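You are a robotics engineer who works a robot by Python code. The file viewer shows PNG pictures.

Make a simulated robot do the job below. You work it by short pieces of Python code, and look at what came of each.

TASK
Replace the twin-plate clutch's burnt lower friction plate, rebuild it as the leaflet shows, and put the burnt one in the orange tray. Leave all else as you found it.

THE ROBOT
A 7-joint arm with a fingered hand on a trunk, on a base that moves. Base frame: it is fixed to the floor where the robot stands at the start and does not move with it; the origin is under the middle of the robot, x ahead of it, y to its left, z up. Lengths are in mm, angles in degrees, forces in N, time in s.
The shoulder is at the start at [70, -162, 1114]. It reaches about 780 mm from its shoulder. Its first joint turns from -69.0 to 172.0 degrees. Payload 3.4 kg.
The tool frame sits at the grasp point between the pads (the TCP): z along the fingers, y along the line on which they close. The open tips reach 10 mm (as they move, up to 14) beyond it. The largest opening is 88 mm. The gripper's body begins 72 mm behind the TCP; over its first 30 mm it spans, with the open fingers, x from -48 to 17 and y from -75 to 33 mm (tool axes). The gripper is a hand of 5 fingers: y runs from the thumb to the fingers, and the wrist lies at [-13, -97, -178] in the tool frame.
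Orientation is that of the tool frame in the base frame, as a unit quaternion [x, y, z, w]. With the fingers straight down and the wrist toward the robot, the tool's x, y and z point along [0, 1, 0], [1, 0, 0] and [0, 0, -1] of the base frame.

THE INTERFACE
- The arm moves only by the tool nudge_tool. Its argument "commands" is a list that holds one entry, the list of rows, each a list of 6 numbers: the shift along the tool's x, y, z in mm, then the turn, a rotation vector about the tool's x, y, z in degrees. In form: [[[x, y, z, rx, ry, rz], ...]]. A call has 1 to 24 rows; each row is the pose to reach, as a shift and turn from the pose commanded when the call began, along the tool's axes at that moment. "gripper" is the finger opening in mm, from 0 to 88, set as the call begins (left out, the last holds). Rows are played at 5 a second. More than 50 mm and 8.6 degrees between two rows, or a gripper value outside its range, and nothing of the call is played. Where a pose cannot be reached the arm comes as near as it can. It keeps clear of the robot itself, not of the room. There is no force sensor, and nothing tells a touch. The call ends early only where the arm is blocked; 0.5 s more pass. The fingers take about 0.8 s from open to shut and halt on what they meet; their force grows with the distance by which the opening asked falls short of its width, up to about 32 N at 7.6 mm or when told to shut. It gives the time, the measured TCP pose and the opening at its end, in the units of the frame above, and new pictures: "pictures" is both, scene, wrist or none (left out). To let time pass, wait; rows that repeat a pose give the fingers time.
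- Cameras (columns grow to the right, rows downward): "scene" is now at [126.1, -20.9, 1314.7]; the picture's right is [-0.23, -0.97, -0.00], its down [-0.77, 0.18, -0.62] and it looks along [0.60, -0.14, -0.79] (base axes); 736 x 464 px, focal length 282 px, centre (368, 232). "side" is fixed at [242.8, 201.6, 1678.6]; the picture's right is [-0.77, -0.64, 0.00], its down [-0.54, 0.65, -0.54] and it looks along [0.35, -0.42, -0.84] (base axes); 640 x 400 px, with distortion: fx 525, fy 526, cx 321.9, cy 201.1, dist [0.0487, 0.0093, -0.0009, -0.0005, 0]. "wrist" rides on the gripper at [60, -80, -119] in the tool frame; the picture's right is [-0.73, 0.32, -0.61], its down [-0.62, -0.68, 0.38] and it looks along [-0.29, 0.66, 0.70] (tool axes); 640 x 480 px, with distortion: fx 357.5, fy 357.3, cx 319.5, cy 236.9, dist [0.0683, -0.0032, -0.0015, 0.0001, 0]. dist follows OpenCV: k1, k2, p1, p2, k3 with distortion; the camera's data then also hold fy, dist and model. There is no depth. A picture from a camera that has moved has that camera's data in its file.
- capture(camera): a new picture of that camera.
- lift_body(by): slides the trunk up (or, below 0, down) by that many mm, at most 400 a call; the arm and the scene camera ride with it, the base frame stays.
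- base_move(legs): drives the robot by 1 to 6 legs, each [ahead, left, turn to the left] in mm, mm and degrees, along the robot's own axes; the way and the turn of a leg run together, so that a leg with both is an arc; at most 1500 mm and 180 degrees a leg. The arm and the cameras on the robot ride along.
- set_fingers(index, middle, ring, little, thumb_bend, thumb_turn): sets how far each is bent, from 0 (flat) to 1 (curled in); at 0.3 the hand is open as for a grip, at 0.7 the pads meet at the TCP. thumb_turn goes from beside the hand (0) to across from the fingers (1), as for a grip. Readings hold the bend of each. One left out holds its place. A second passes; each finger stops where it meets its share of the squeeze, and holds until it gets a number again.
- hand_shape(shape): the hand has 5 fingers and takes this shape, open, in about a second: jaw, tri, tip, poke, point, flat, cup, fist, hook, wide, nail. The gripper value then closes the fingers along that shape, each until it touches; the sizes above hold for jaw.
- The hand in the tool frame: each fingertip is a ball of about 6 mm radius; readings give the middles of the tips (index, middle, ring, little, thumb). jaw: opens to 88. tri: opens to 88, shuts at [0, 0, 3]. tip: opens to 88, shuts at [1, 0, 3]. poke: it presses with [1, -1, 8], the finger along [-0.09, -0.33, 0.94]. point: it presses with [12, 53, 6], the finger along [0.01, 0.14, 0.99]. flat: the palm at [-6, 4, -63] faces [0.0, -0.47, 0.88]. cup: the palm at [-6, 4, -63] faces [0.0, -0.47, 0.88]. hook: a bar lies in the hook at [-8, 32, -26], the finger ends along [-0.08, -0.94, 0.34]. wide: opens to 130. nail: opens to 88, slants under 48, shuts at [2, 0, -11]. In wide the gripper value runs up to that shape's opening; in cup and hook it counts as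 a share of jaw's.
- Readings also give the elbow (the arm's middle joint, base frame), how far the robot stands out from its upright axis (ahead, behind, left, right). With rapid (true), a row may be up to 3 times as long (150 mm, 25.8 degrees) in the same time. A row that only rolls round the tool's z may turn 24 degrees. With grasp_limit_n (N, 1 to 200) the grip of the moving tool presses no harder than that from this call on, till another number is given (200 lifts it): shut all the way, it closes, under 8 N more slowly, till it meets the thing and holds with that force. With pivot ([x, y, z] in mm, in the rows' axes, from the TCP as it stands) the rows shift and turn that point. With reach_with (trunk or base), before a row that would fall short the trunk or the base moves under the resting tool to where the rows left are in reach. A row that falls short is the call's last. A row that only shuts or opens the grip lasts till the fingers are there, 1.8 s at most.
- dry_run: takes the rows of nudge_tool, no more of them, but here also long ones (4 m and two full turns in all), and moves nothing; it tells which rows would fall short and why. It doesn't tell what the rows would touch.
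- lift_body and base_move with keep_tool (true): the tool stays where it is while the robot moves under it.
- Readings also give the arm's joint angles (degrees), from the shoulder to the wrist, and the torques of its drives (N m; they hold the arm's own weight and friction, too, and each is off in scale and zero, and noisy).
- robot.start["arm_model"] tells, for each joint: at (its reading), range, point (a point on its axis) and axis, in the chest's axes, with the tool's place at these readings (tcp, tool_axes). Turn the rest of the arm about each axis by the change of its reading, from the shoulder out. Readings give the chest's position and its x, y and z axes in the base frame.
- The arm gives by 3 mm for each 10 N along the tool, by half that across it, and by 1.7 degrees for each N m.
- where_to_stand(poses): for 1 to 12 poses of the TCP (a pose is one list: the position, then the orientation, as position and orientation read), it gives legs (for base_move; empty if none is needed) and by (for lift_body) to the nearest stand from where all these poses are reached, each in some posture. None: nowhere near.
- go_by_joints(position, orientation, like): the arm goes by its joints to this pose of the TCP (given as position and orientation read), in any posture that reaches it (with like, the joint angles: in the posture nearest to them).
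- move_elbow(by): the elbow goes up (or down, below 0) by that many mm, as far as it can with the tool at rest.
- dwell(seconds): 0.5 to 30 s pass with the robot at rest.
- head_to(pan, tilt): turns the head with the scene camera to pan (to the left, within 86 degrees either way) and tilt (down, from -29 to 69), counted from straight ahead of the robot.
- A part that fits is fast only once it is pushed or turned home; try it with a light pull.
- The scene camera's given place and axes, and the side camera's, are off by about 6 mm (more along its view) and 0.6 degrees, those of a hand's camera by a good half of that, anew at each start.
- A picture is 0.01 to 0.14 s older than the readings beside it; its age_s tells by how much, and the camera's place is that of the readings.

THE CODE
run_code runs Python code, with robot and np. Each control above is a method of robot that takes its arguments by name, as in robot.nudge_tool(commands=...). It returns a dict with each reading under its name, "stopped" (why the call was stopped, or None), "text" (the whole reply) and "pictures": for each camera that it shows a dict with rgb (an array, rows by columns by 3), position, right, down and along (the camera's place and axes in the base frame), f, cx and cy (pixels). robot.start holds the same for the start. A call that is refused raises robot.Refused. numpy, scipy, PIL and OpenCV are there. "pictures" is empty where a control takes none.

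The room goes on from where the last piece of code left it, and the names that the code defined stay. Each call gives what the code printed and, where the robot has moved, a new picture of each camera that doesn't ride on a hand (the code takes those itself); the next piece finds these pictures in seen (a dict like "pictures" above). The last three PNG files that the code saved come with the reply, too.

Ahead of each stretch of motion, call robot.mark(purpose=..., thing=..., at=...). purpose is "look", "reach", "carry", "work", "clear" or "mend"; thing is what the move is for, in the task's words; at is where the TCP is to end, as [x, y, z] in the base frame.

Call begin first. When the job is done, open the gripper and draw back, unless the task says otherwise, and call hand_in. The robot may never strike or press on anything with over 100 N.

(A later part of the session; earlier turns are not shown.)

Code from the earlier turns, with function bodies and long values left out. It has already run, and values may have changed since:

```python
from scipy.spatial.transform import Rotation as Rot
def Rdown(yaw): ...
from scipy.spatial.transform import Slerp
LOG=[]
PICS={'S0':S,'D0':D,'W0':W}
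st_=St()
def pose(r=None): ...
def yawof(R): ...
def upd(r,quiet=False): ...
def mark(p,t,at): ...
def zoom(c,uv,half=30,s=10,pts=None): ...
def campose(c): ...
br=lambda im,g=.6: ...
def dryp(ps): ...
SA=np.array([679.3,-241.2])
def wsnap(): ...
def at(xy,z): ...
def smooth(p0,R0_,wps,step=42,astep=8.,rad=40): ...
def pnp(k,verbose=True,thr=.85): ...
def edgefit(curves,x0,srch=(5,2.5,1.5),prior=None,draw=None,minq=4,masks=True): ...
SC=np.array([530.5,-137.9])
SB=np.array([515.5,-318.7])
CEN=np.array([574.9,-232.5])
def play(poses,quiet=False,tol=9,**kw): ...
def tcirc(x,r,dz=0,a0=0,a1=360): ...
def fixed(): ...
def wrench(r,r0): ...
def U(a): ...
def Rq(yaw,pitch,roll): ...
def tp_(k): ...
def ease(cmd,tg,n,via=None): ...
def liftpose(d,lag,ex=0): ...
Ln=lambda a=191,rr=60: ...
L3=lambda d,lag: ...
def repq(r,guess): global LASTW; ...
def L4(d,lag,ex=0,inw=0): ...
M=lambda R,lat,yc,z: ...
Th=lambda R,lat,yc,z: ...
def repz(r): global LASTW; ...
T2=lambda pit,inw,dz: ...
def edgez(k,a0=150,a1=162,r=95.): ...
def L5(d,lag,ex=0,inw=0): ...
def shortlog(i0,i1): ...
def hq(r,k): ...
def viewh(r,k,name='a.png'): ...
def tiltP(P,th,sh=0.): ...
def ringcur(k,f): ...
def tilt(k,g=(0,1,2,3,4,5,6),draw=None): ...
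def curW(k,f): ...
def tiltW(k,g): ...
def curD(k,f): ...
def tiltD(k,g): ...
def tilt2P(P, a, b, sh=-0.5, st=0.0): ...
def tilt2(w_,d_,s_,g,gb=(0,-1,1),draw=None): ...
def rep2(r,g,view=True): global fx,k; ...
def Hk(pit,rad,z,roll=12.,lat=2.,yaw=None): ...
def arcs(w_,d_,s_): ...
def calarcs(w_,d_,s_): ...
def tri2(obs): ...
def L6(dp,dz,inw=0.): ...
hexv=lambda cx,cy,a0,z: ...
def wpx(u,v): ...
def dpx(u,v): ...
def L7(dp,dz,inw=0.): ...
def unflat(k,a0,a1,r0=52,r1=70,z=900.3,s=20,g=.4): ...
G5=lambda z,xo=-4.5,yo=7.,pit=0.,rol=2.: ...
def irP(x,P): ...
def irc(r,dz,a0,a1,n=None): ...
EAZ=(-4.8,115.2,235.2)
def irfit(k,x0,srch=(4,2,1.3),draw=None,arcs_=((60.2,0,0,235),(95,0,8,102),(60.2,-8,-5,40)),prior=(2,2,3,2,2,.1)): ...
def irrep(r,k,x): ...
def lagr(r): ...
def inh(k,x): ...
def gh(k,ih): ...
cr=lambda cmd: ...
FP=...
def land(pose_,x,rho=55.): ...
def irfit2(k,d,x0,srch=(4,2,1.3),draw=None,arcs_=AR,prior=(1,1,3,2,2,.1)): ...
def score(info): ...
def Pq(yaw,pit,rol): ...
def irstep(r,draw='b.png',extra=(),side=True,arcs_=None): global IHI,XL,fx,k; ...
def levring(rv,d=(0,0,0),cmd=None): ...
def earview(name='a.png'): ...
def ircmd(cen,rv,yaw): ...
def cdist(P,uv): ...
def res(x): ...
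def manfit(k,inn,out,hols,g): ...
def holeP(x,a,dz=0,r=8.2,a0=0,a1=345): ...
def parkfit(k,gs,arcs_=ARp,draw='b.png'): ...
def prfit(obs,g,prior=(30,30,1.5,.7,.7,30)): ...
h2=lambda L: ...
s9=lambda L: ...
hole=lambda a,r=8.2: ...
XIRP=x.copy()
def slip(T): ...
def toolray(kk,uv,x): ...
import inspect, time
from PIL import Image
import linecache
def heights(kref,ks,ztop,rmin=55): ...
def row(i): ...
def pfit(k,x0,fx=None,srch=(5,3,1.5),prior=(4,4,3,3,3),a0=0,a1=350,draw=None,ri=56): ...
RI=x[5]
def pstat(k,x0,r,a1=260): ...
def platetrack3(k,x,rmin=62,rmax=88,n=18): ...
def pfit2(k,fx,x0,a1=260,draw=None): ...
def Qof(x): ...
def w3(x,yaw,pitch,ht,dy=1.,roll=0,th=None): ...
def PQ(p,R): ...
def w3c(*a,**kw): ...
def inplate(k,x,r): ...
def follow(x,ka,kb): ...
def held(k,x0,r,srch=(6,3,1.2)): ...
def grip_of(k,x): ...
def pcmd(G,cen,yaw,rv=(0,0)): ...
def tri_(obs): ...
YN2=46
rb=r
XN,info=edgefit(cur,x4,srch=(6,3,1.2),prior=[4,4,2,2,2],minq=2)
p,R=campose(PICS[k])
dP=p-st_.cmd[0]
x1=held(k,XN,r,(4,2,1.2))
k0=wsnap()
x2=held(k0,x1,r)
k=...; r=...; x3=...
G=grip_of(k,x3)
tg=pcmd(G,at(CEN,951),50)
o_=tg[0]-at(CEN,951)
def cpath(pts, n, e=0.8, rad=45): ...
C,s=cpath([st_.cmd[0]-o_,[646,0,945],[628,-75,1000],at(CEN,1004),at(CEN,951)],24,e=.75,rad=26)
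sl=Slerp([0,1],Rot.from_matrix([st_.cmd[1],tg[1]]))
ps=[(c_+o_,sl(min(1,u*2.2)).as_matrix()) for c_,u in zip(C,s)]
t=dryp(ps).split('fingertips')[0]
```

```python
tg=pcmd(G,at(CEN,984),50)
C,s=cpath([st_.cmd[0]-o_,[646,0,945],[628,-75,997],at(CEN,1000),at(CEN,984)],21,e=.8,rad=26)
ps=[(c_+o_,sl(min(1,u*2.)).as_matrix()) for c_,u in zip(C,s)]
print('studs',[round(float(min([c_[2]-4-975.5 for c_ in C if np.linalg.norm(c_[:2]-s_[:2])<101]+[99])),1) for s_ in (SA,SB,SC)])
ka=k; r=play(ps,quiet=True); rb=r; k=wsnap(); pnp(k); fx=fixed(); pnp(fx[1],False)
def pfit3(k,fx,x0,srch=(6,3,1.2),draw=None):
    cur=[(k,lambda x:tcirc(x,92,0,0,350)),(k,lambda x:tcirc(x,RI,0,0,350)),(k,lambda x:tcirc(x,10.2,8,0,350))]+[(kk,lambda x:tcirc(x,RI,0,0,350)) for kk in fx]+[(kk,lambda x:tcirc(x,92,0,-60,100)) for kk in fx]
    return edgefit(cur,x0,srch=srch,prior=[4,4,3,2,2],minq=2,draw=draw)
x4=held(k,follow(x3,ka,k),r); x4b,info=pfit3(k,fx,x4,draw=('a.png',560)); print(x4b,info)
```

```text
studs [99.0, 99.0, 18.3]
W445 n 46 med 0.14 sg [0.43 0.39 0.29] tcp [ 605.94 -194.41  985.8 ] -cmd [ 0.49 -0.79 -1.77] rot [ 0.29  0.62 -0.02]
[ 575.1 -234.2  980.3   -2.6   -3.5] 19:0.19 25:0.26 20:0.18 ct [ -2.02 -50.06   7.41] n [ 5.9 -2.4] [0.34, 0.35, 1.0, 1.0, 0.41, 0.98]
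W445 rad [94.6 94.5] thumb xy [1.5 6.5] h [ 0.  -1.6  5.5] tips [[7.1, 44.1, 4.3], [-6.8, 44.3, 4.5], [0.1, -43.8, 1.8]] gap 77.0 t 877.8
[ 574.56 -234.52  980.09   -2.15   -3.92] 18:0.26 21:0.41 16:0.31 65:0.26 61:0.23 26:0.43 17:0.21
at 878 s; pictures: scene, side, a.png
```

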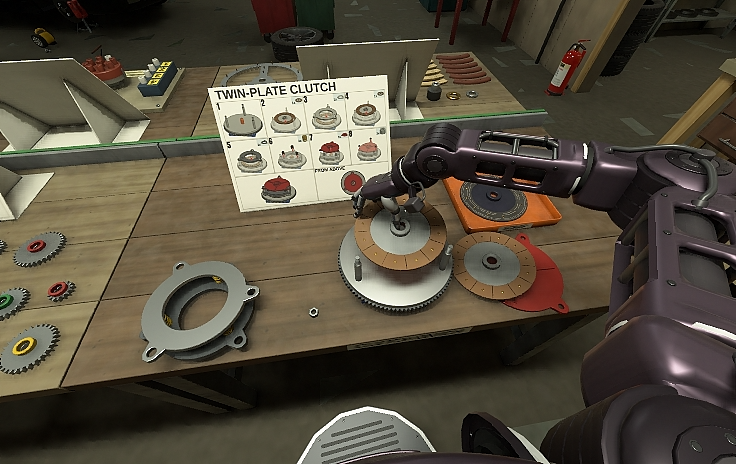

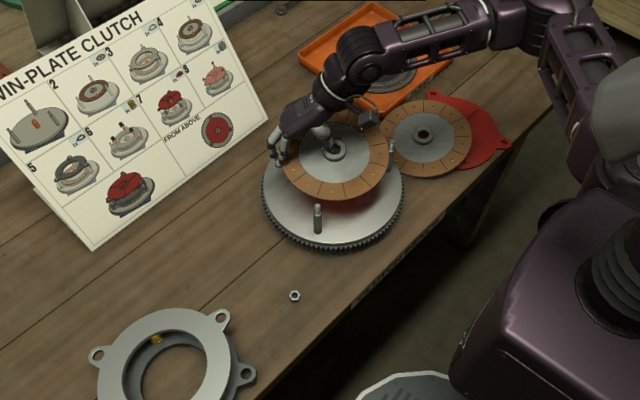

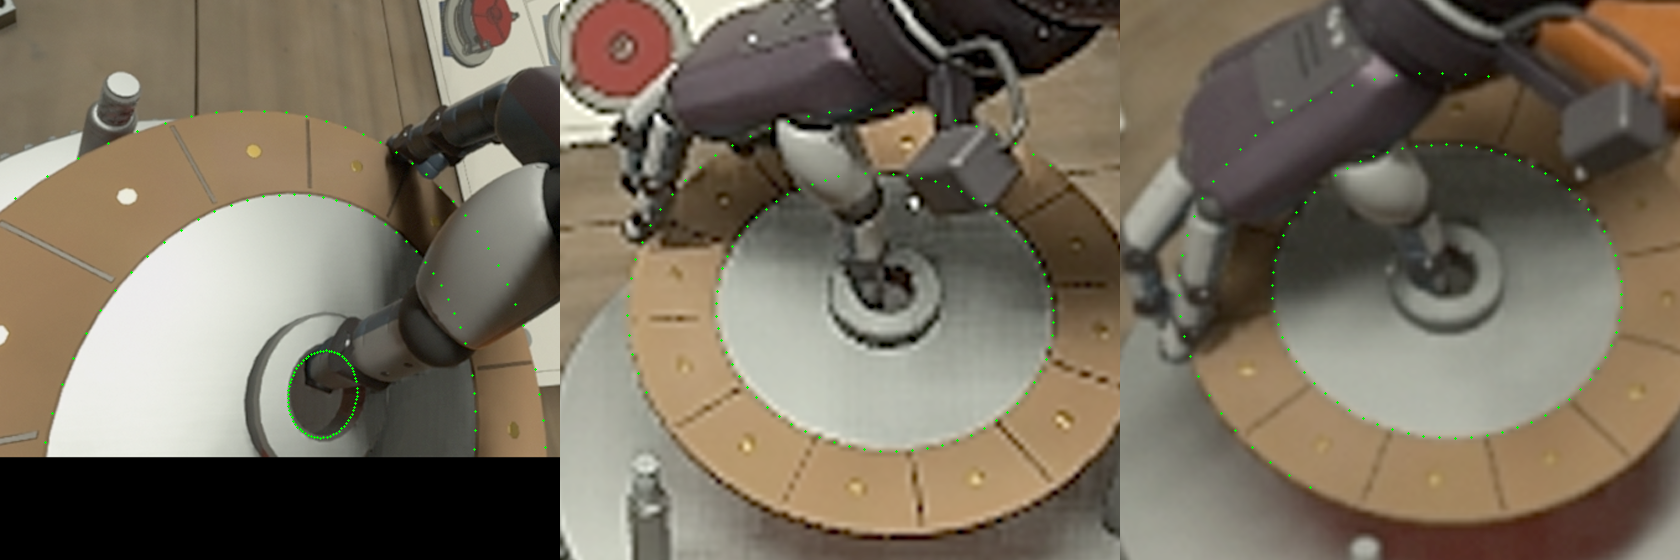

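```python
xm=(x4+x4b)/2; G=grip_of(k,xm)
tg=pcmd(G,at(CEN,944),50); t1=pcmd(G,at(CEN,974),50)
ps=ease(st_.cmd,t1,3)[:2]+[pcmd(G,at(CEN,z_),50) for z_ in (972,964,956,949,945.5,944)]
ka=k; r=play(ps,quiet=True); k=wsnap(); pnp(k); fx=fixed(); pnp(fx[1],False)
x5=held(k,follow(xm,ka,k),r); x5b,info=pfit3(k,fx,x5); print(x5b,info)
Image.fromarray(br(PICS[k]['rgb'],.7)).resize((1280,960),Image.LANCZOS).save('b.png')
```

```text
W446 n 33 med 0.12 sg [0.46 0.42 0.38] tcp [ 606.04 -192.55  950.58] -cmd [ 0.03 -0.45 -0.44] rot [0.2  0.54 0.13]
[ 574.2 -232.3  944.8    0.6   -0.9] 15:0.26 22:0.34 19:0.24 ct [ -1.71 -50.56   8.07] n [ 6.2 -3.8] [0.34, 0.35, 1.0, 1.0, 0.41, 0.98]
W446 rad [95.1 95. ] thumb xy [1.1 7.2] h [-1.7 -3.4  6. ] tips [[7.1, 44.1, 4.3], [-6.8, 44.3, 4.5], [0.1, -43.8, 1.8]] gap 77.2 t 880.3
[ 574.06 -232.56  945.47    0.29   -0.31] 18:0.32 20:0.42 17:0.37 64:0.22 61:0.25 24:0.44 18:0.24
at 880 s; pictures: scene, side, b.png
```

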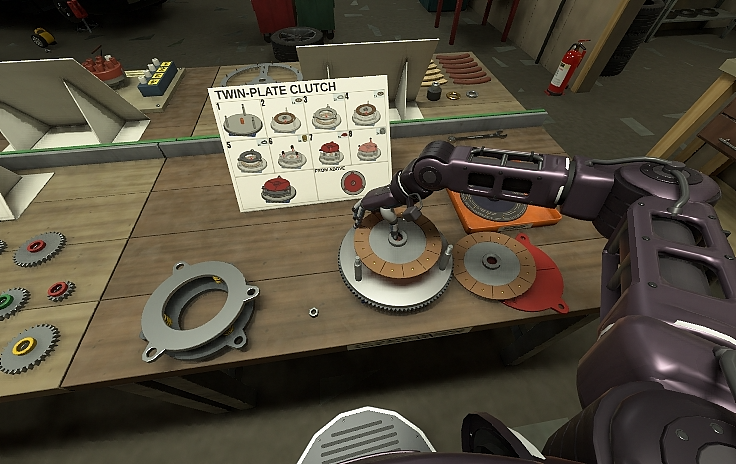

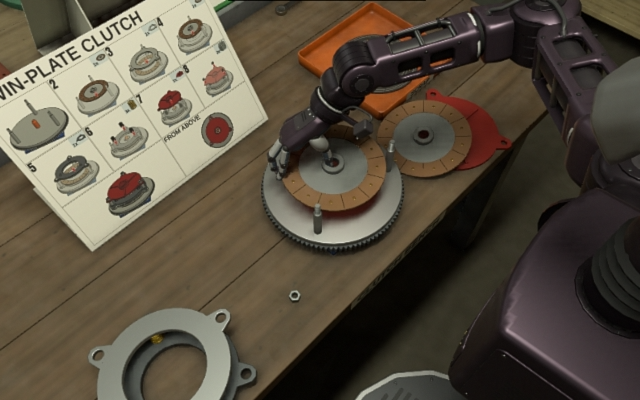

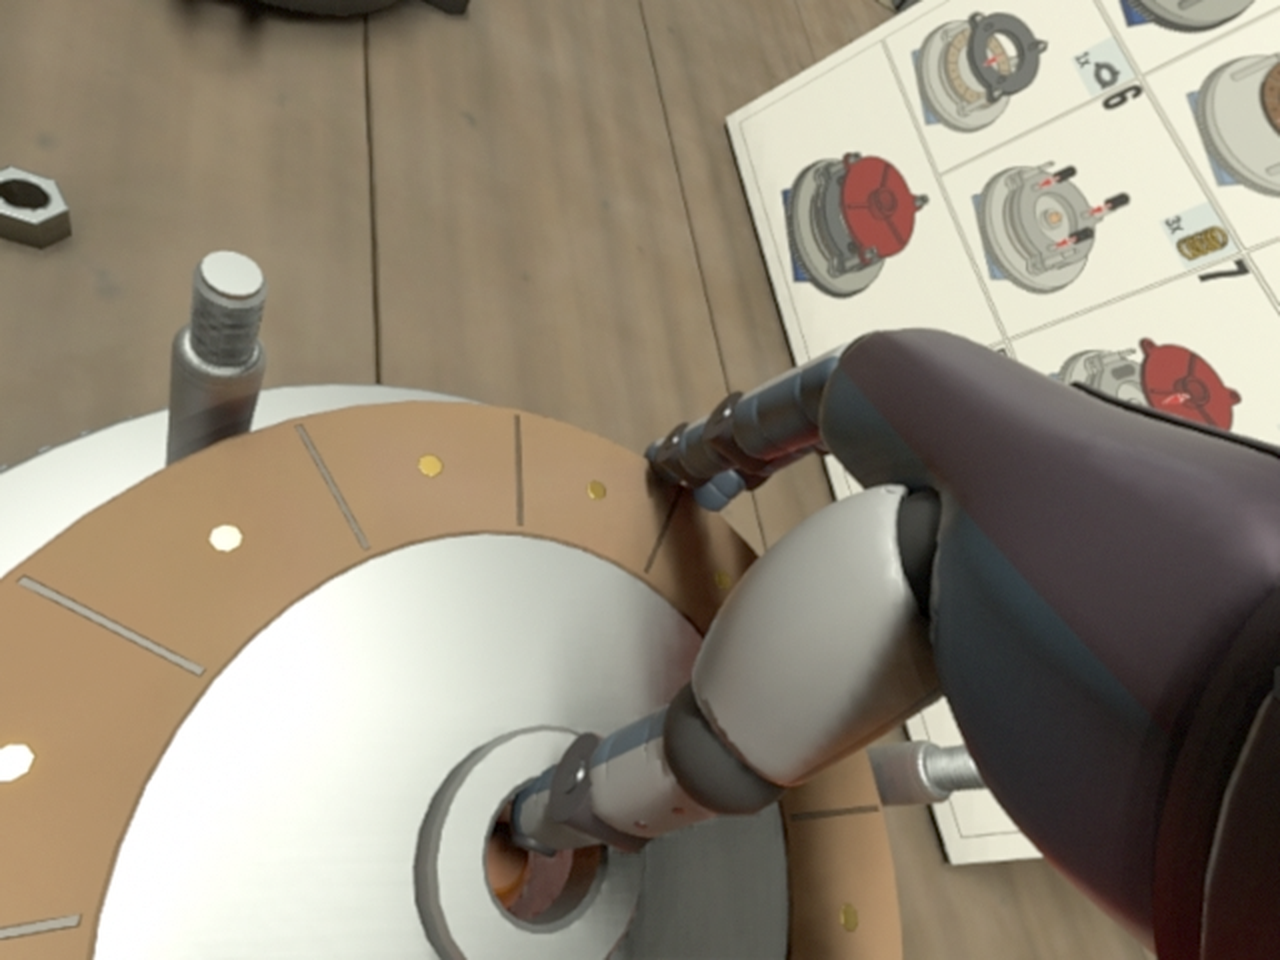

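```python
xm=(x5+x5b)/2; G=grip_of(k,xm); rvF=1.2*np.array([-np.sin(np.radians(50)),np.cos(np.radians(50))])
print(np.degrees(Qof([0,0,0,*rvF])[:2,2]))
r=play([pcmd(G,at(CEN,z_),50,rvF*f_) for z_,f_ in ((941.5,.3),(937.5,.7),(934.5,1),(933,1))],quiet=True); ka=k; k=wsnap(); pnp(k); x6=held(k,follow(xm,ka,k),r); print(np.round(wrench(r,rb)[0][:3],1))
Image.fromarray(br(zoom(PICS[k],(270,420),60,7),.7)).save('a.png')
```

```text
[0.77 0.92]
W447 n 22 med 0.11 sg [0.49 0.46 0.42] tcp [ 607.58 -192.88  937.13] -cmd [ 0.56 -0.7  -0.01] rot [0.49 0.38 0.02]
[ 575.2 -232.   932.5   -0.9    0.4] 17:0.22 21:0.26 25:0.42 ct [ -1.22 -50.32   8.43] n [ 6.4 -3.5] [0.34, 0.35, 1.0, 1.0, 0.4, 0.98]
W447 rad [94.9 94.9] thumb xy [1.2 7.4] h [-0.7 -2.4  6.7] tips [[7.1, 44.1, 4.3], [-8.4, 44.2, 4.3], [0.8, -43.3, 1.5]] gap 77.3 t 881.4
[ 1.3 -0.8 -1.4]
at 881 s; pictures: scene, side, a.png
```

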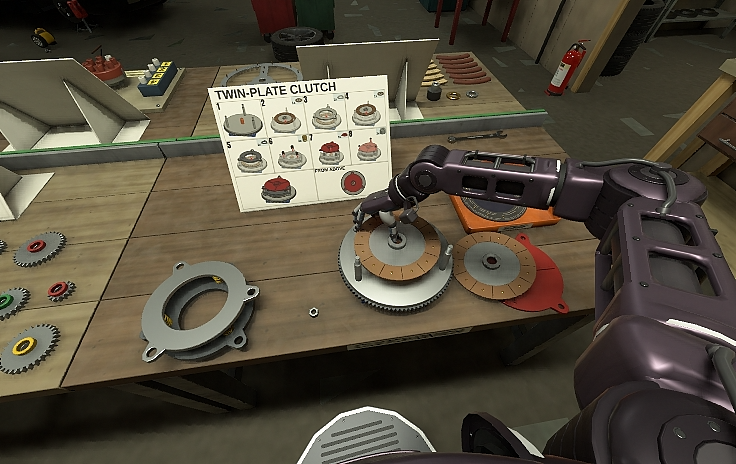

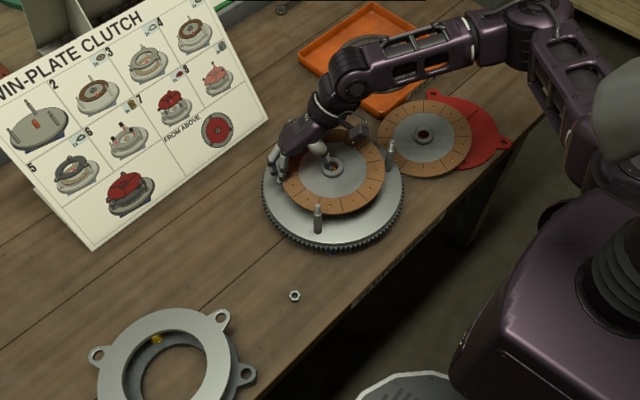

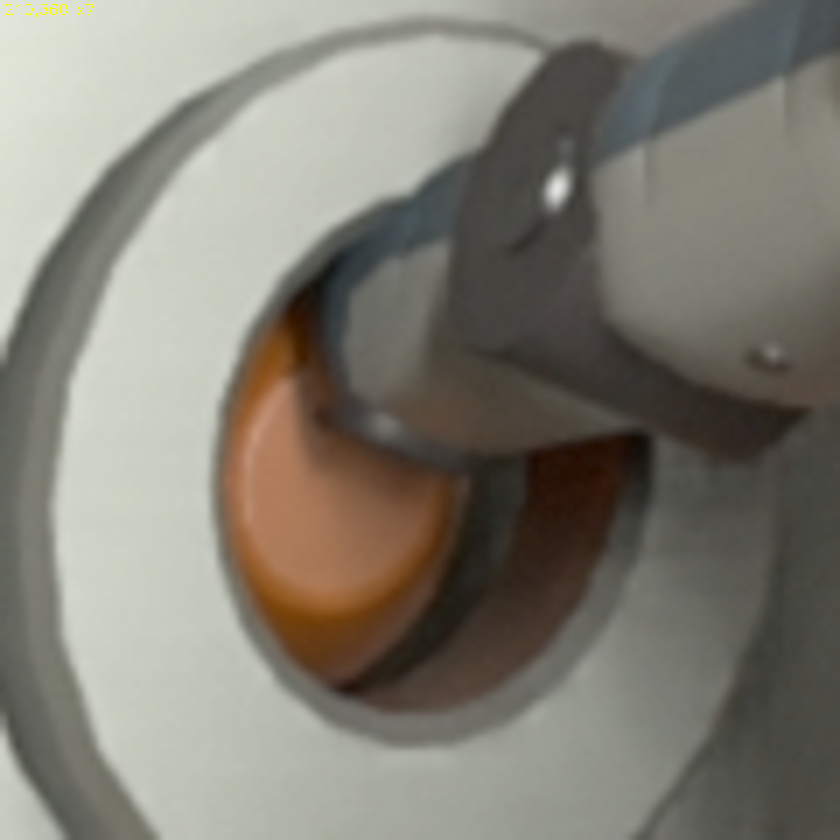

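```python
p0,R0=st_.cmd; mark('clear','new friction plate',p0+[0,0,35])
r=play([st_.cmd]*2+[(p0+[0,0,d_],R0) for d_ in (5,16,32)],gripper=88,quiet=True); k=wsnap(); pnp(k); fx=fixed(); pnp(fx[1],False)
x,info=pfit3(k,fx,np.r_[CEN[:2],900.3,0,0],srch=(8,4,2,1.2)); print(x,info)
Image.fromarray(br(PICS[k]['rgb'],.8)).resize((1280,960),Image.LANCZOS).save('b.png')
```

```text
W448 n 36 med 0.14 sg [0.41 0.42 0.32] tcp [ 607.08 -193.23  969.34] -cmd [ 0.07 -1.06  0.2 ] rot [0.1  0.66 0.05]
[ 575.04 -232.46  898.6    -0.07    0.27] 23:0.20 29:0.17 19:0.40 66:0.27 66:0.26 26:0.13 27:0.26
at 888 s; pictures: scene, side, b.png
```

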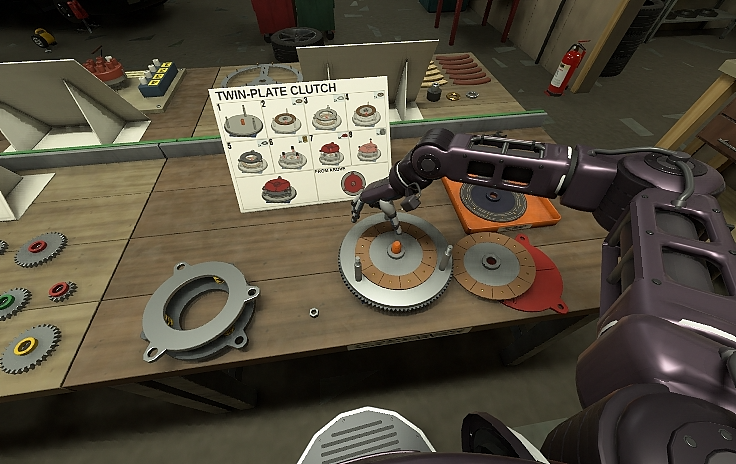

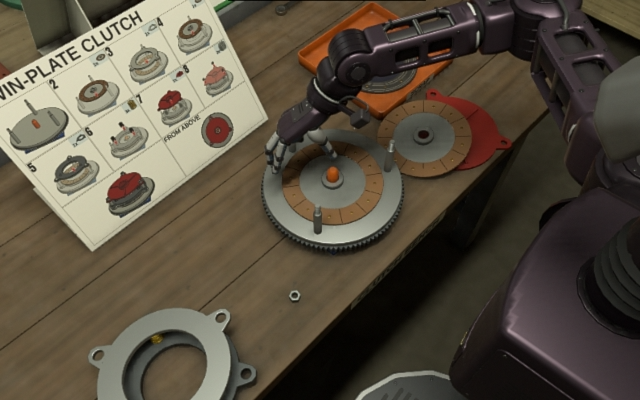

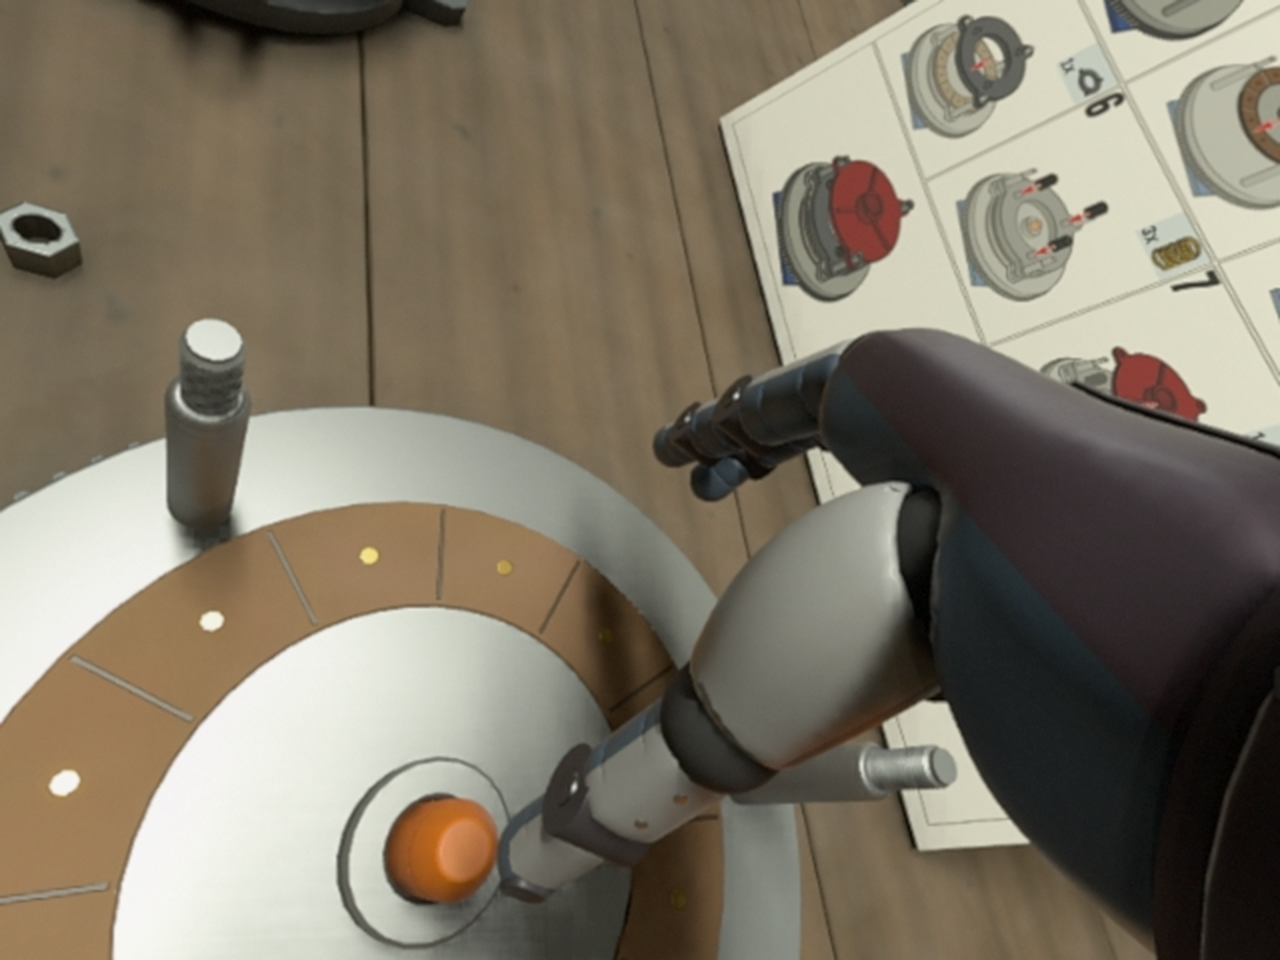

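```python
for n,P in FP.items(): print(n,np.round(P[::max(1,len(P)//8)],1).tolist())
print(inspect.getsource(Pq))
for i in range(470,523):
    r_=LOG[i]; F=np.array(r_['fingertips'])
    p,R=pose(r_); e=Rot.from_matrix(Rdown(yawof(R)).T@R).as_euler('XYZ',degrees=True)
    print(i,round(r_['time']),np.round(p),'y%.0f p%.1f r%.1f'%(yawof(R),e[0],e[1]),F[[0,1,2,4]].round(0).astype(int).tolist(),r_['bend'],r_['shape'])
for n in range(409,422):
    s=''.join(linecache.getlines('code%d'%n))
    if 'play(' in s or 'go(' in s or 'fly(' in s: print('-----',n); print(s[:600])
```

```text
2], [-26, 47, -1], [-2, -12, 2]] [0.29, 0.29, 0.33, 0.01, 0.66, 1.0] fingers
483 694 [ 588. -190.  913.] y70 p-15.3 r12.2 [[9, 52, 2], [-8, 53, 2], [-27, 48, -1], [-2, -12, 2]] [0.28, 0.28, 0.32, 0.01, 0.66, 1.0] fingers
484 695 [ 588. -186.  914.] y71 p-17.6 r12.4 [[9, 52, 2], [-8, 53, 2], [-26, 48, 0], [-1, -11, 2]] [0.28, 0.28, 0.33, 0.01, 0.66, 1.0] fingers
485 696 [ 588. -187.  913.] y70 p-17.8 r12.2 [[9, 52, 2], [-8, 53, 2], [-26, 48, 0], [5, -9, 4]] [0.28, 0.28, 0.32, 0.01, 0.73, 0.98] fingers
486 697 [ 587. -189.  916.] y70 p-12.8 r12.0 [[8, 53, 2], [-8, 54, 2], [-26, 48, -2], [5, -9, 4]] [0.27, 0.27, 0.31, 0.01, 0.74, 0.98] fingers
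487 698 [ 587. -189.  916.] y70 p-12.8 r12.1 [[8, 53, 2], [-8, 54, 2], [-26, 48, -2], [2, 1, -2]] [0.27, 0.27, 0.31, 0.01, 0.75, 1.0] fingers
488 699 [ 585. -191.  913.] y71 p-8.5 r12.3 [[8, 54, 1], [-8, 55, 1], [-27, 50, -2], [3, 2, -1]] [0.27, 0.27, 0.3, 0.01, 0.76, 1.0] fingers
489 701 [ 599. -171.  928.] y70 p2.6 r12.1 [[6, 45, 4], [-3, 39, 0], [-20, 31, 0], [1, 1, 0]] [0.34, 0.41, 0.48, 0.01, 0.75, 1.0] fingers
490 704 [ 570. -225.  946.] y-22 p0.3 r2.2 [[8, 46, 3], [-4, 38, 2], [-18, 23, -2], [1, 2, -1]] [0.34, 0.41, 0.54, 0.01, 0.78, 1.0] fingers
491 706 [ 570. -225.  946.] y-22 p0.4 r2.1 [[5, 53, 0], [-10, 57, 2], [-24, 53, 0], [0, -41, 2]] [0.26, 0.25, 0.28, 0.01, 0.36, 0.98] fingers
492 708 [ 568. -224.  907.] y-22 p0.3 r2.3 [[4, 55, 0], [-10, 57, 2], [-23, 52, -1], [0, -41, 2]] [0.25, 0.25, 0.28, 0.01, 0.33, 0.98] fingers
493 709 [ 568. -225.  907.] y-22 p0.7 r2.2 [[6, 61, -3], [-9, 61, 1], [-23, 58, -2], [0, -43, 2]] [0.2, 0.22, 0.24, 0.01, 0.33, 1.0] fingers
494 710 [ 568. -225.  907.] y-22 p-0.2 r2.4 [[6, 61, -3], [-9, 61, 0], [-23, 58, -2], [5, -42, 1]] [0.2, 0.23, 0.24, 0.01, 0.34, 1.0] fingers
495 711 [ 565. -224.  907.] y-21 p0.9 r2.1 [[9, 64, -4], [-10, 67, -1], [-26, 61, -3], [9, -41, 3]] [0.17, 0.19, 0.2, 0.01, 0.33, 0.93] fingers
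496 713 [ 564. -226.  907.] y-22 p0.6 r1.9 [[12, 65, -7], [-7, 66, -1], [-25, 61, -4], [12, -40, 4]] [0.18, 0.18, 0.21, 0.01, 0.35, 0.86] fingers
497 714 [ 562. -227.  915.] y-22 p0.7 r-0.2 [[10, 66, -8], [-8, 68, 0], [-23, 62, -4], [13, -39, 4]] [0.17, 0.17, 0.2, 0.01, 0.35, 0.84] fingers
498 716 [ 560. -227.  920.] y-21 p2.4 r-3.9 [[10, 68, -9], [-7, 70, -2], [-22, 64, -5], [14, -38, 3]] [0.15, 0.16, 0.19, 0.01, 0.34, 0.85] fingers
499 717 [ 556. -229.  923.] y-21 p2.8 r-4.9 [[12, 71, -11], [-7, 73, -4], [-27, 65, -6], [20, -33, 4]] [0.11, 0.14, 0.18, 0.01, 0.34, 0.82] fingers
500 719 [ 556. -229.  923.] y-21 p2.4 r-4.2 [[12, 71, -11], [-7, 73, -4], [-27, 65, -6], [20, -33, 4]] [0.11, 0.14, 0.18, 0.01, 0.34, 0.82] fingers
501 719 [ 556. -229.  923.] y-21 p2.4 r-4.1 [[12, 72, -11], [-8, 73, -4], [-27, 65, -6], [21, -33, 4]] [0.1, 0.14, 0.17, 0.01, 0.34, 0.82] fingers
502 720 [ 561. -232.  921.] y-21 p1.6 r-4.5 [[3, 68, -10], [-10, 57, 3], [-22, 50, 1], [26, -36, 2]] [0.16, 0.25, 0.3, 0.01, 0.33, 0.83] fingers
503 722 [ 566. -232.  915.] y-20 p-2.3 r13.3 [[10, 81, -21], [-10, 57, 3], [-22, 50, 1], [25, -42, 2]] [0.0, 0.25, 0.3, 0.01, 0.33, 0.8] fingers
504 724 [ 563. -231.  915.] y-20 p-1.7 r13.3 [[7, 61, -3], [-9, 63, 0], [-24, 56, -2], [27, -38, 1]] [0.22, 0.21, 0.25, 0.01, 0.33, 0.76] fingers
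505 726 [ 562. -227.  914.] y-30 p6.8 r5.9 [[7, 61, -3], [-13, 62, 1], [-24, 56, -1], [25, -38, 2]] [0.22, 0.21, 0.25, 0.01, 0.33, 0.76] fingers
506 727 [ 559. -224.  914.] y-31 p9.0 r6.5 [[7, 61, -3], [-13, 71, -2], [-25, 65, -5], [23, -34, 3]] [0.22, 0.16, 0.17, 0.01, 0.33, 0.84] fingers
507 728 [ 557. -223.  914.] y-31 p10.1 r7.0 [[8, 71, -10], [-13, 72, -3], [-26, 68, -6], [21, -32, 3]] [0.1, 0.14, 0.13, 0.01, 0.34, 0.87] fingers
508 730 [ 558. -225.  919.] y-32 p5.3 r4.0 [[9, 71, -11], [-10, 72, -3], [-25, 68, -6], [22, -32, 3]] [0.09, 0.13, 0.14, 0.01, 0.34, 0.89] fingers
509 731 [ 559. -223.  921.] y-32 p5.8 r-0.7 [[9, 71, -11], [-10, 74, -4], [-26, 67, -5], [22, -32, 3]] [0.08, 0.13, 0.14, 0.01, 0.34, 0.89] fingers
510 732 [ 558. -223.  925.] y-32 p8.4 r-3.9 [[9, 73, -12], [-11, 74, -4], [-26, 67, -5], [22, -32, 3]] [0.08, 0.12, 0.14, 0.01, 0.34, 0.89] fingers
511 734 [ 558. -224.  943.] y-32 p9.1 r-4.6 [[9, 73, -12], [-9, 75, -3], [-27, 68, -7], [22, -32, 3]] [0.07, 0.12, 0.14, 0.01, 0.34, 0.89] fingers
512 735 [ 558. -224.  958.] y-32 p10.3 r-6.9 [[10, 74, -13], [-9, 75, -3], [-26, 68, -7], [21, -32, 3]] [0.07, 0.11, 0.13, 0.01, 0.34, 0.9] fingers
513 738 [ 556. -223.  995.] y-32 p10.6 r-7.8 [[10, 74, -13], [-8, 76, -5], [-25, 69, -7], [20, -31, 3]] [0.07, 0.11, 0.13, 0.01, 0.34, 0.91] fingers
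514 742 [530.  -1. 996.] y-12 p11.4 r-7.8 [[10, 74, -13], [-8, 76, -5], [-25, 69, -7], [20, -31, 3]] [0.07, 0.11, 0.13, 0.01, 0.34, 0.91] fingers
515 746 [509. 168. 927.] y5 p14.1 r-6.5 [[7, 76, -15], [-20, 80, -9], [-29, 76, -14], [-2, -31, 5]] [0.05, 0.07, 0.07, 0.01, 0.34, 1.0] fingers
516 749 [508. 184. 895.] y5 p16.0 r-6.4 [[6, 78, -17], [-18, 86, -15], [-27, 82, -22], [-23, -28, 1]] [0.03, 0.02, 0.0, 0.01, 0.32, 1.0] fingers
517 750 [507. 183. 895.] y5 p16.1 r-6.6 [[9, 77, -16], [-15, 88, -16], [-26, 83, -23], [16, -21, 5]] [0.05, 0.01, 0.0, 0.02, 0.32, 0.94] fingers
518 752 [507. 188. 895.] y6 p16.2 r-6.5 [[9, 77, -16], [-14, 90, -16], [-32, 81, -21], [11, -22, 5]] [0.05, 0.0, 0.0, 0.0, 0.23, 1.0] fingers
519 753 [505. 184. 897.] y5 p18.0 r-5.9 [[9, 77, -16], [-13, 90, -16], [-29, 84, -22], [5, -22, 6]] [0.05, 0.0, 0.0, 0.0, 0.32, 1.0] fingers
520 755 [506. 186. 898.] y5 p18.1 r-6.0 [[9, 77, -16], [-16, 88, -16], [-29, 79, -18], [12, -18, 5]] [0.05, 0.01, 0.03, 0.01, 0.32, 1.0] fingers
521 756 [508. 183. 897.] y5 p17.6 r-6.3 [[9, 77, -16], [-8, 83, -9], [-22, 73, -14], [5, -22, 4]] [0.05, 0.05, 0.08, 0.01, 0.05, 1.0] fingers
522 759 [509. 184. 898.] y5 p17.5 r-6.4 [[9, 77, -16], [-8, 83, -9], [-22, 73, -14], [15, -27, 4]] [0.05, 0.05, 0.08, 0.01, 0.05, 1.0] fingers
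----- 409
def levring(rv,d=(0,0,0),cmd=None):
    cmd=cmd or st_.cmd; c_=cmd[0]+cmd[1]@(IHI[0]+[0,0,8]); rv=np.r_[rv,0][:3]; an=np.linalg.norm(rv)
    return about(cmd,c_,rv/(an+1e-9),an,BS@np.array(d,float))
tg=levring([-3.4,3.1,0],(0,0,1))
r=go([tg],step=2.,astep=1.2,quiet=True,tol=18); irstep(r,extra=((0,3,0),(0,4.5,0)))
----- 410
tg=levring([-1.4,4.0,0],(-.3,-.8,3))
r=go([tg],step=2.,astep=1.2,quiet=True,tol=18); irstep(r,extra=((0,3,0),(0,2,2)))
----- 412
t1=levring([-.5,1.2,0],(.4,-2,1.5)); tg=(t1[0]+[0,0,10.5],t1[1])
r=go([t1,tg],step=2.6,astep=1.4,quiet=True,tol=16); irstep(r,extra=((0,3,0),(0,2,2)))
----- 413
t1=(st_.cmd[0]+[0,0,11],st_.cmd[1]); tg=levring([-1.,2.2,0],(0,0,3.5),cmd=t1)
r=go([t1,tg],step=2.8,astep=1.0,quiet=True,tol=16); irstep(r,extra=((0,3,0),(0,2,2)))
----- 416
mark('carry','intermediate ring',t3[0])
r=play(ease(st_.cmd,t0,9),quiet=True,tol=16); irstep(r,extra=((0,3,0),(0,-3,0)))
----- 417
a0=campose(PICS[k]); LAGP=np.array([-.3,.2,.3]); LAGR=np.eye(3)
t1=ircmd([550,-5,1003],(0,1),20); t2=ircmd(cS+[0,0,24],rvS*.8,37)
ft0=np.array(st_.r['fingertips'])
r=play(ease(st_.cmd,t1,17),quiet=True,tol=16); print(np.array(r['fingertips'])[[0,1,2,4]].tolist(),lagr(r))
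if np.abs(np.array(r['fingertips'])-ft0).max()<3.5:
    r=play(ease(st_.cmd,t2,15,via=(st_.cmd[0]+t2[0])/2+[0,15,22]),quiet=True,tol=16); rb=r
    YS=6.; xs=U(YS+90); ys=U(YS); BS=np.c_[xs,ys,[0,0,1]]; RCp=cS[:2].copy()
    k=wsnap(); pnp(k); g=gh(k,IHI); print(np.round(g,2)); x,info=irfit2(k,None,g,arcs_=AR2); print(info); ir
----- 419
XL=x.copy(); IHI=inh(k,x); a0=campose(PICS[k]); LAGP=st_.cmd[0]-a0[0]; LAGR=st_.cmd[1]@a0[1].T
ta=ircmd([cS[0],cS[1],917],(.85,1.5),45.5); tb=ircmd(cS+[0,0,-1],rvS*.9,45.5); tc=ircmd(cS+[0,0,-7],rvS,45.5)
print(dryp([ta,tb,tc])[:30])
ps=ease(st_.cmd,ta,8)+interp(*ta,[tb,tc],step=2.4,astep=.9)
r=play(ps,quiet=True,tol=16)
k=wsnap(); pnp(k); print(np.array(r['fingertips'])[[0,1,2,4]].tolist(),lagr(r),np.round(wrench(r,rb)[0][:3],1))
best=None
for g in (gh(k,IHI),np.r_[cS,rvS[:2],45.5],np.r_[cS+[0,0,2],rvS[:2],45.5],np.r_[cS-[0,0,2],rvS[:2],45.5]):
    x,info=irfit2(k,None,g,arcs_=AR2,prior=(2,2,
at 888 s; pictures: none, as the robot has not moved
```

```python
for n,P in FP.items(): print(n,np.round(P[::max(1,len(P)//8)],1).tolist())
def ringpose(x,yaw,pitch,roll,ct,up=0.):
    Q=Qof(x); R=Q@Rq(yaw,pitch,roll); return (x[:3]+up*Q[:,2]-R@np.array(ct,float),R)
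YI=30; CT=(-3,10,-10.6); XI=np.array(XIRP,float)
pe,Re=ringpose(XI,YI,5,-3.5,CT); pg,Rg=ringpose(XI,YI,5,-3.5,CT,32)
p0,R0=st_.cmd
wps=[(p0+[0,8,28],R0),(np.array([575,-20,1000.]),Rq(40,4,0)),(pg+[0,-10,30],Rg),(pg,Rg,18)]
ps=smooth(*st_.cmd,wps,46,rad=45); print(np.round([p for p,_ in ps]).tolist())
xc=np.r_[CEN[:2],907,0,0]
t=dryp(ps+[(pe,Re),(pe+[0,0,110],Re),ringpose(xc,-1,5,-3.5,CT,95),ringpose(xc,-1,5,-3.5,CT,0)]).split('fingertips')[0]; print(t)
if 'every row' in t:
    mark('reach','intermediate ring',pe)
    r=play(ps,quiet=True,grasp_limit_n=200)
    r=upd(robot.set_fingers(index=.215,middle=.225,ring=.255,little=0.,thumb_bend=.43,thumb_turn=1.),True); rb=r; print(r['fingertips'])
    k=wsnap(); pnp(k); fx=fixed(); pnp(fx[1],False)
    Image.fromarray(br(PICS[k]['rgb'],.8)).resize((1280,960),Image.LANCZOS).save('b.png')
```

```text
i [[5.3, 53.0, -0.2], [5.5, 57.0, -1.2], [6.4, 60.8, -3.0], [7.0, 64.0, -5.0], [7.0, 68.0, -9.0], [7.0, 71.0, -11.0], [8.0, 76.0, -16.0]]
m [[-9.0, 50.0, 3.5], [-9.0, 57.0, 2.6], [-9.0, 61.0, 1.3], [-9.0, 64.0, 0.0], [-9.0, 67.0, -0.9], [-9.0, 69.6, -2.1], [-9.0, 72.7, -4.2], [-9.0, 80.0, -9.0]]
r [[-23.0, 46.0, 1.0], [-23.0, 50.0, 0.5], [-23.5, 53.0, -0.4], [-23.5, 57.6, -2.3], [-24.0, 61.0, -3.4], [-24.0, 63.6, -5.2], [-24.0, 65.3, -6.5], [-24.0, 72.0, -11.0]]
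[[603.0, -165.0, 996.0], [595.0, -123.0, 998.0], [587.0, -81.0, 999.0], [579.0, -38.0, 999.0], [570.0, 3.0, 994.0], [563.0, 45.0, 985.0], [555.0, 86.0, 975.0], [547.0, 127.0, 966.0], [539.0, 168.0, 956.0], [539.0, 173.0, 941.0], [539.0, 178.0, 926.0]]
every row is in reach

[[6.2, 59.8, -1.8], [-10.0, 61.0, 0.7], [-22.0, 16.7, -13.9], [-33.6, 12.6, -25.0], [-0.2, -35.4, 2.1]]
W449 n 5 med 0.62 sg [0.46 0.42 0.39] tcp [539.04 177.75 926.24] -cmd [ 0.22 -0.56  0.06] rot [0.13 0.49 0.02]
at 892 s; pictures: scene, side, b.png
```

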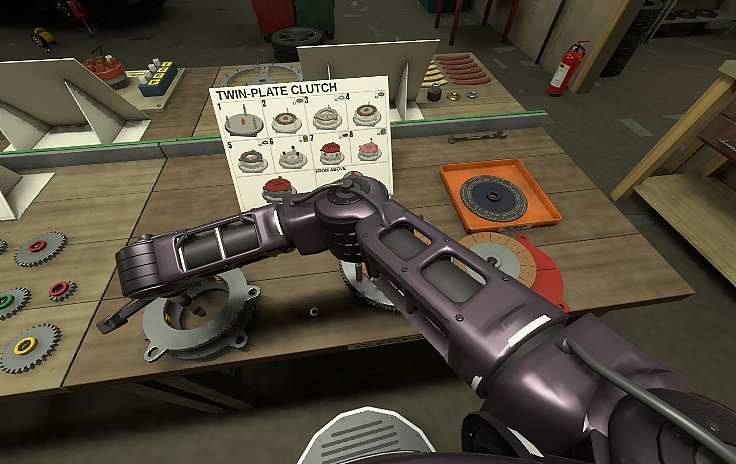

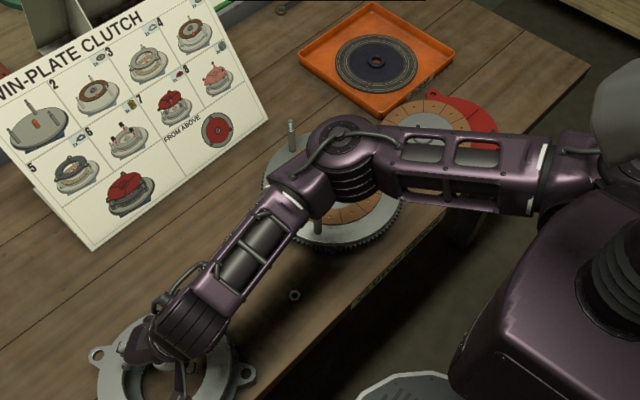

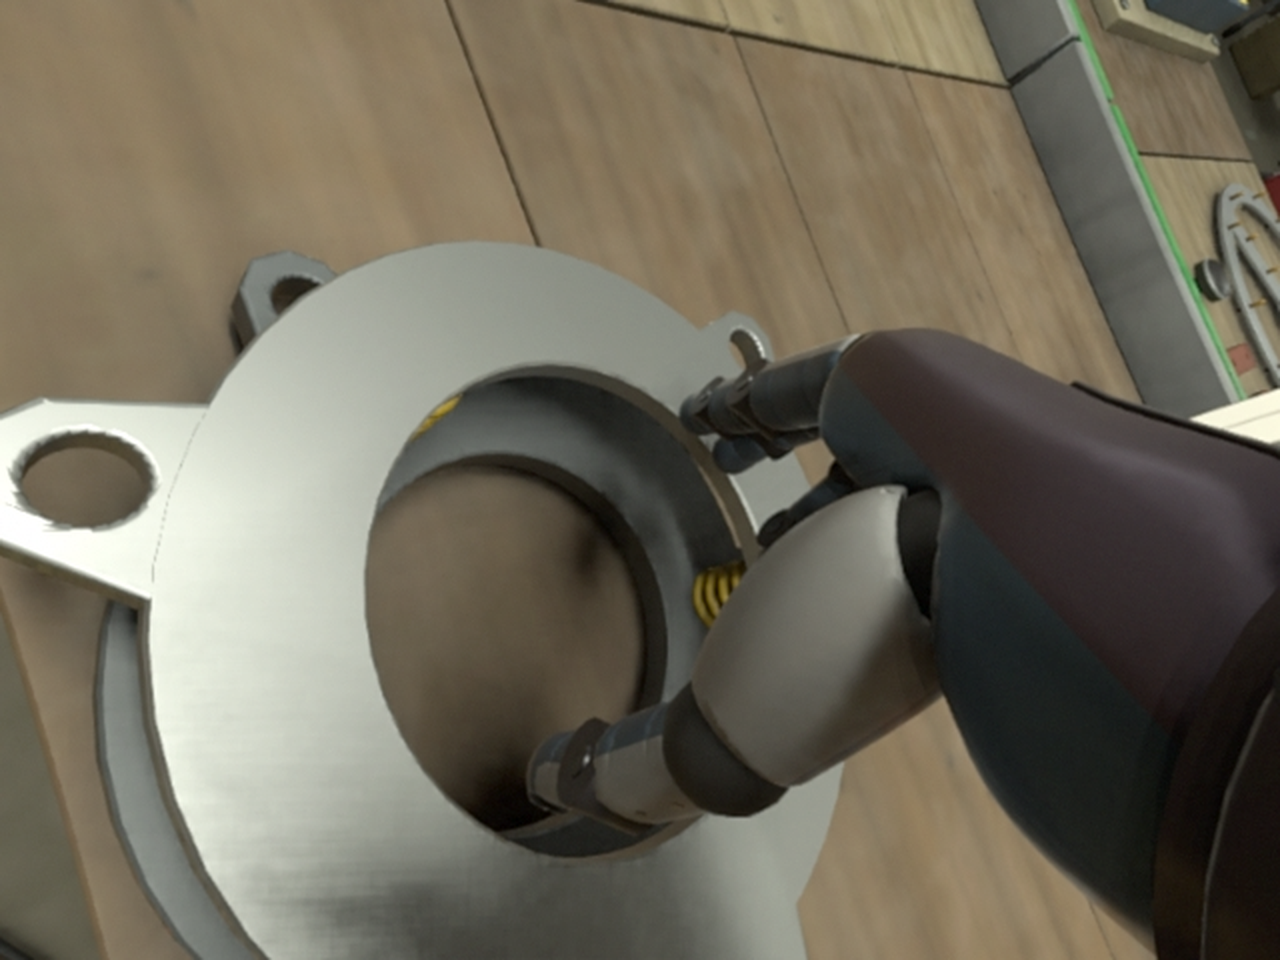

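```python
print(EAZ)
def rfit(k,x0,ri=60.2,fx=None,srch=(6,3,1.3),prior=(4,4,3,2,2,2),draw=None,holes=True,inner=((0,357),),rh=8.1):
    cur=[(k,lambda x,a=a:irP(x,irc(ri,0,*a))) for a in inner]+[(k,lambda x,a=a:irP(x,irc(94.8,0,a+12,a+108))) for a in EAZ]
    if holes: cur+=[(k,lambda x,a=a:holeP(x,a,r=rh)) for a in EAZ]
    for kk in (fx or ()):
        cur+=[(kk,lambda x:irP(x,irc(ri,0,0,357)))]+[(kk,lambda x,a=a:holeP(x,a,r=rh)) for a in EAZ]
    return edgefit(cur,x0,srch=srch,prior=list(prior),minq=2.5,draw=draw)
def rrep(r,k,x,th=8,pre=''):
    p,R=campose(PICS[k]); Q=Qof(x); L=(np.array(r['fingertips'])[[0,1,2,4]]@R.T+p-x[:3])@Q; y0=yawof(R)
    print(pre,k,np.round(x,1),'ct',np.round(R.T@(x[:3]-p),1),'n',np.round(np.degrees(R.T@Q[:,2])[:2],1),'relyaw %.1f'%(x[5]-y0),'\n     below bottom',np.round(-L[:,2]-th,1),'rho',np.round(np.hypot(L[:,0],L[:,1]),1),'az',np.round((np.degrees(np.arctan2(L[:,1],L[:,0]))-y0+90)%360-90),'tips',np.array(r['fingertips'])[[0,1,2,4]].round(1).tolist(),'t',r['time'])
x,info=rfit(k,XI,draw=('a.png',1100)); print(info); rrep(r,k,x)
x2,info=rfit(k,x,fx=fx,srch=(3,1.3)); print(info); rrep(r,k,x2)
```

```text
(-4.8, 115.2, 235.2)
67:0.38 36:0.45 0 9:0.11 12:0.25 16:0.33 0
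 W449 [549.2 182.3 904.2   0.    3.7  31.4] ct [-0.9 13.9 20.3] n [-2.7 -4.5] relyaw 1.0 
     below bottom [-26.1 -24.3 -42.9 -30. ] rho [48.1 49.2 20.2 47.8] az [ 10. -10. -74. 178.] tips [[6.2, 59.8, -1.8], [-10.0, 61.0, 0.7], [-22.0, 16.7, -13.9], [-0.2, -35.4, 2.1]] t 892.3
64:0.28 33:0.54 4:0.41 9:0.08 13:0.25 14:0.58 0 127:0.23 14:0.46 23:0.34 24:0.33 52:0.15 24:0.39 0 8:0.21
 W449 [548.9 182.3 904.7   0.    4.1  31.4] ct [-0.8 13.6 19.9] n [-2.9 -4.1] relyaw 1.1 
     below bottom [-25.9 -24.2 -42.6 -29.3] rho [48.3 49.4 20.3 47.6] az [  9. -10. -74. 178.] tips [[6.2, 59.8, -1.8], [-10.0, 61.0, 0.7], [-22.0, 16.7, -13.9], [-0.2, -35.4, 2.1]] t 892.3
at 892 s; pictures: a.png
```

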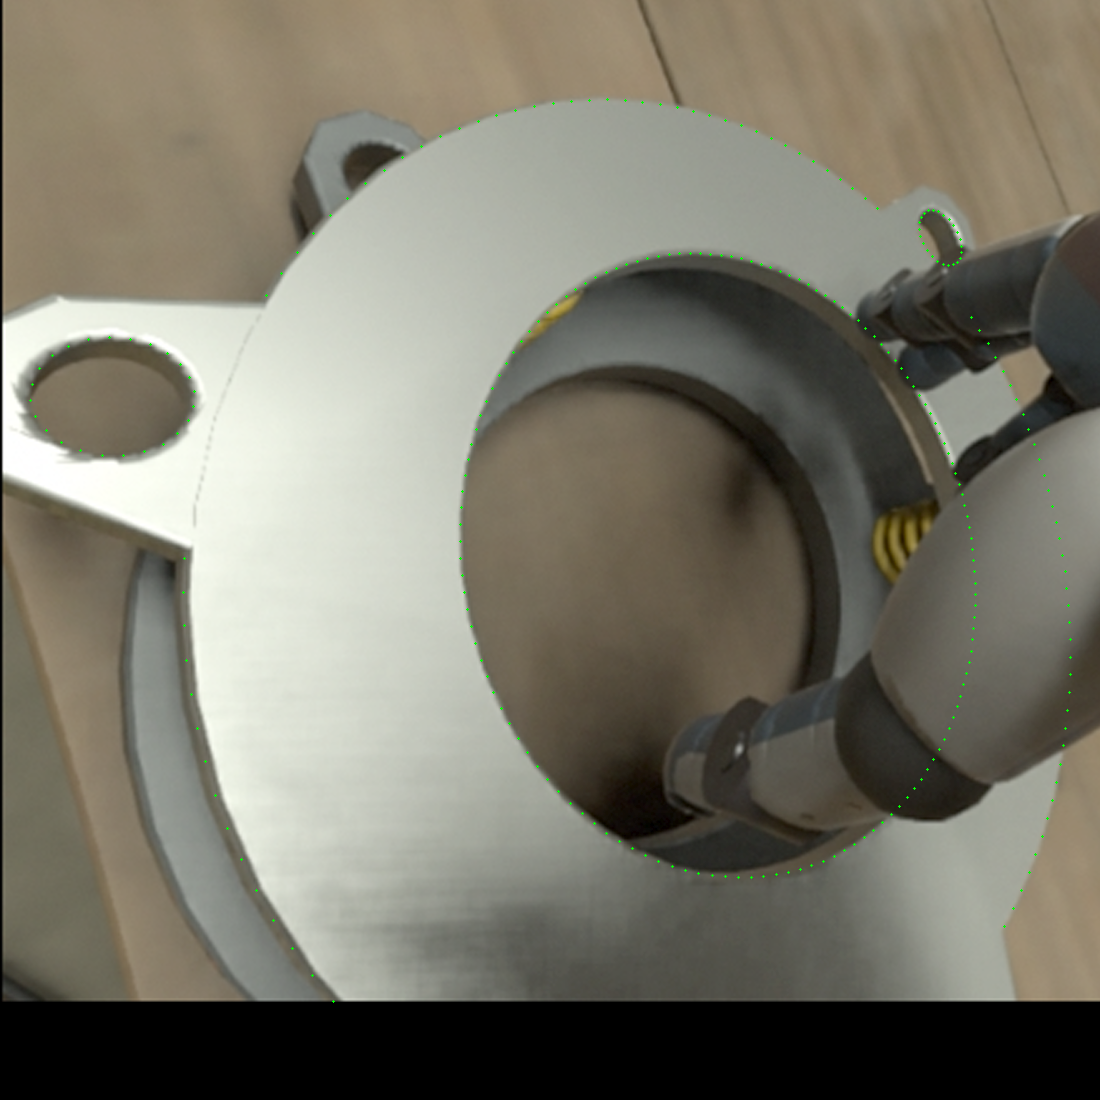

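```python
XI=(x+x2)/2; p,R=campose(PICS[k]); dP=p-st_.cmd[0]; dR=R@st_.cmd[1].T
def rc(*a,**kw):
    p_,R_=ringpose(*a,**kw); return (p_-dP,dR.T@R_)
r=play([rc(XI,YI,5,-3.5,CT,u) for u in (27,22)],quiet=True); print(r['fingertips'])
if r['fingertips'][2][1]<53 or r['fingertips'][3][1]<55:
    r=upd(robot.set_fingers(ring=.255,little=0.),True); print(r['fingertips'])
if r['fingertips'][2][1]>53 and r['fingertips'][3][1]>55:
    r=play([rc(XI,YI,5,-3.5,CT,u) for u in (16,10,5,1.5,0)],quiet=True); k=wsnap(); pnp(k)
    x,info=rfit(k,XI,srch=(4,2,1.3),prior=(2,2,1.5,1,1,1),draw=('a.png',1000)); print(info); rrep(r,k,x); print(np.round(wrench(r,rb)[0][:3],1))
```

```text
[[6.2, 59.8, -1.8], [-10.0, 61.0, 0.7], [-23.2, 37.0, -3.1], [-39.9, 44.7, -21.3], [-0.2, -35.4, 2.1]]
[[6.2, 59.8, -1.8], [-10.0, 61.0, 0.7], [-24.2, 56.7, -1.4], [-44.7, 63.0, -28.9], [-0.3, -36.6, 2.2]]
W450 n 3 med 0.31 sg [0.43 0.38 0.36] tcp [538.55 177.95 895.92] -cmd [ 0.96 -1.5   0.62] rot [ 0.02  0.53 -0.01]
79:0.41 30:0.29 6:0.84 11:0.15 10:0.37 17:0.36 0
 W450 [549.3 182.3 904.4  -0.    3.7  31.4] ct [ -1.9  10.1 -10. ] n [-3.4 -5.3] relyaw 1.2 
     below bottom [ 5.2  8.2  3.5 -0.1] rho [49.3 51.9 51.1 47.6] az [  9.  -8. -27. 179.] tips [[6.2, 59.8, -1.8], [-8.5, 62.8, 1.8], [-24.2, 56.7, -1.4], [-0.3, -36.6, 2.2]] t 896.0
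[-0.9  0.3  0.6]
at 896 s; pictures: scene, side, a.png
```

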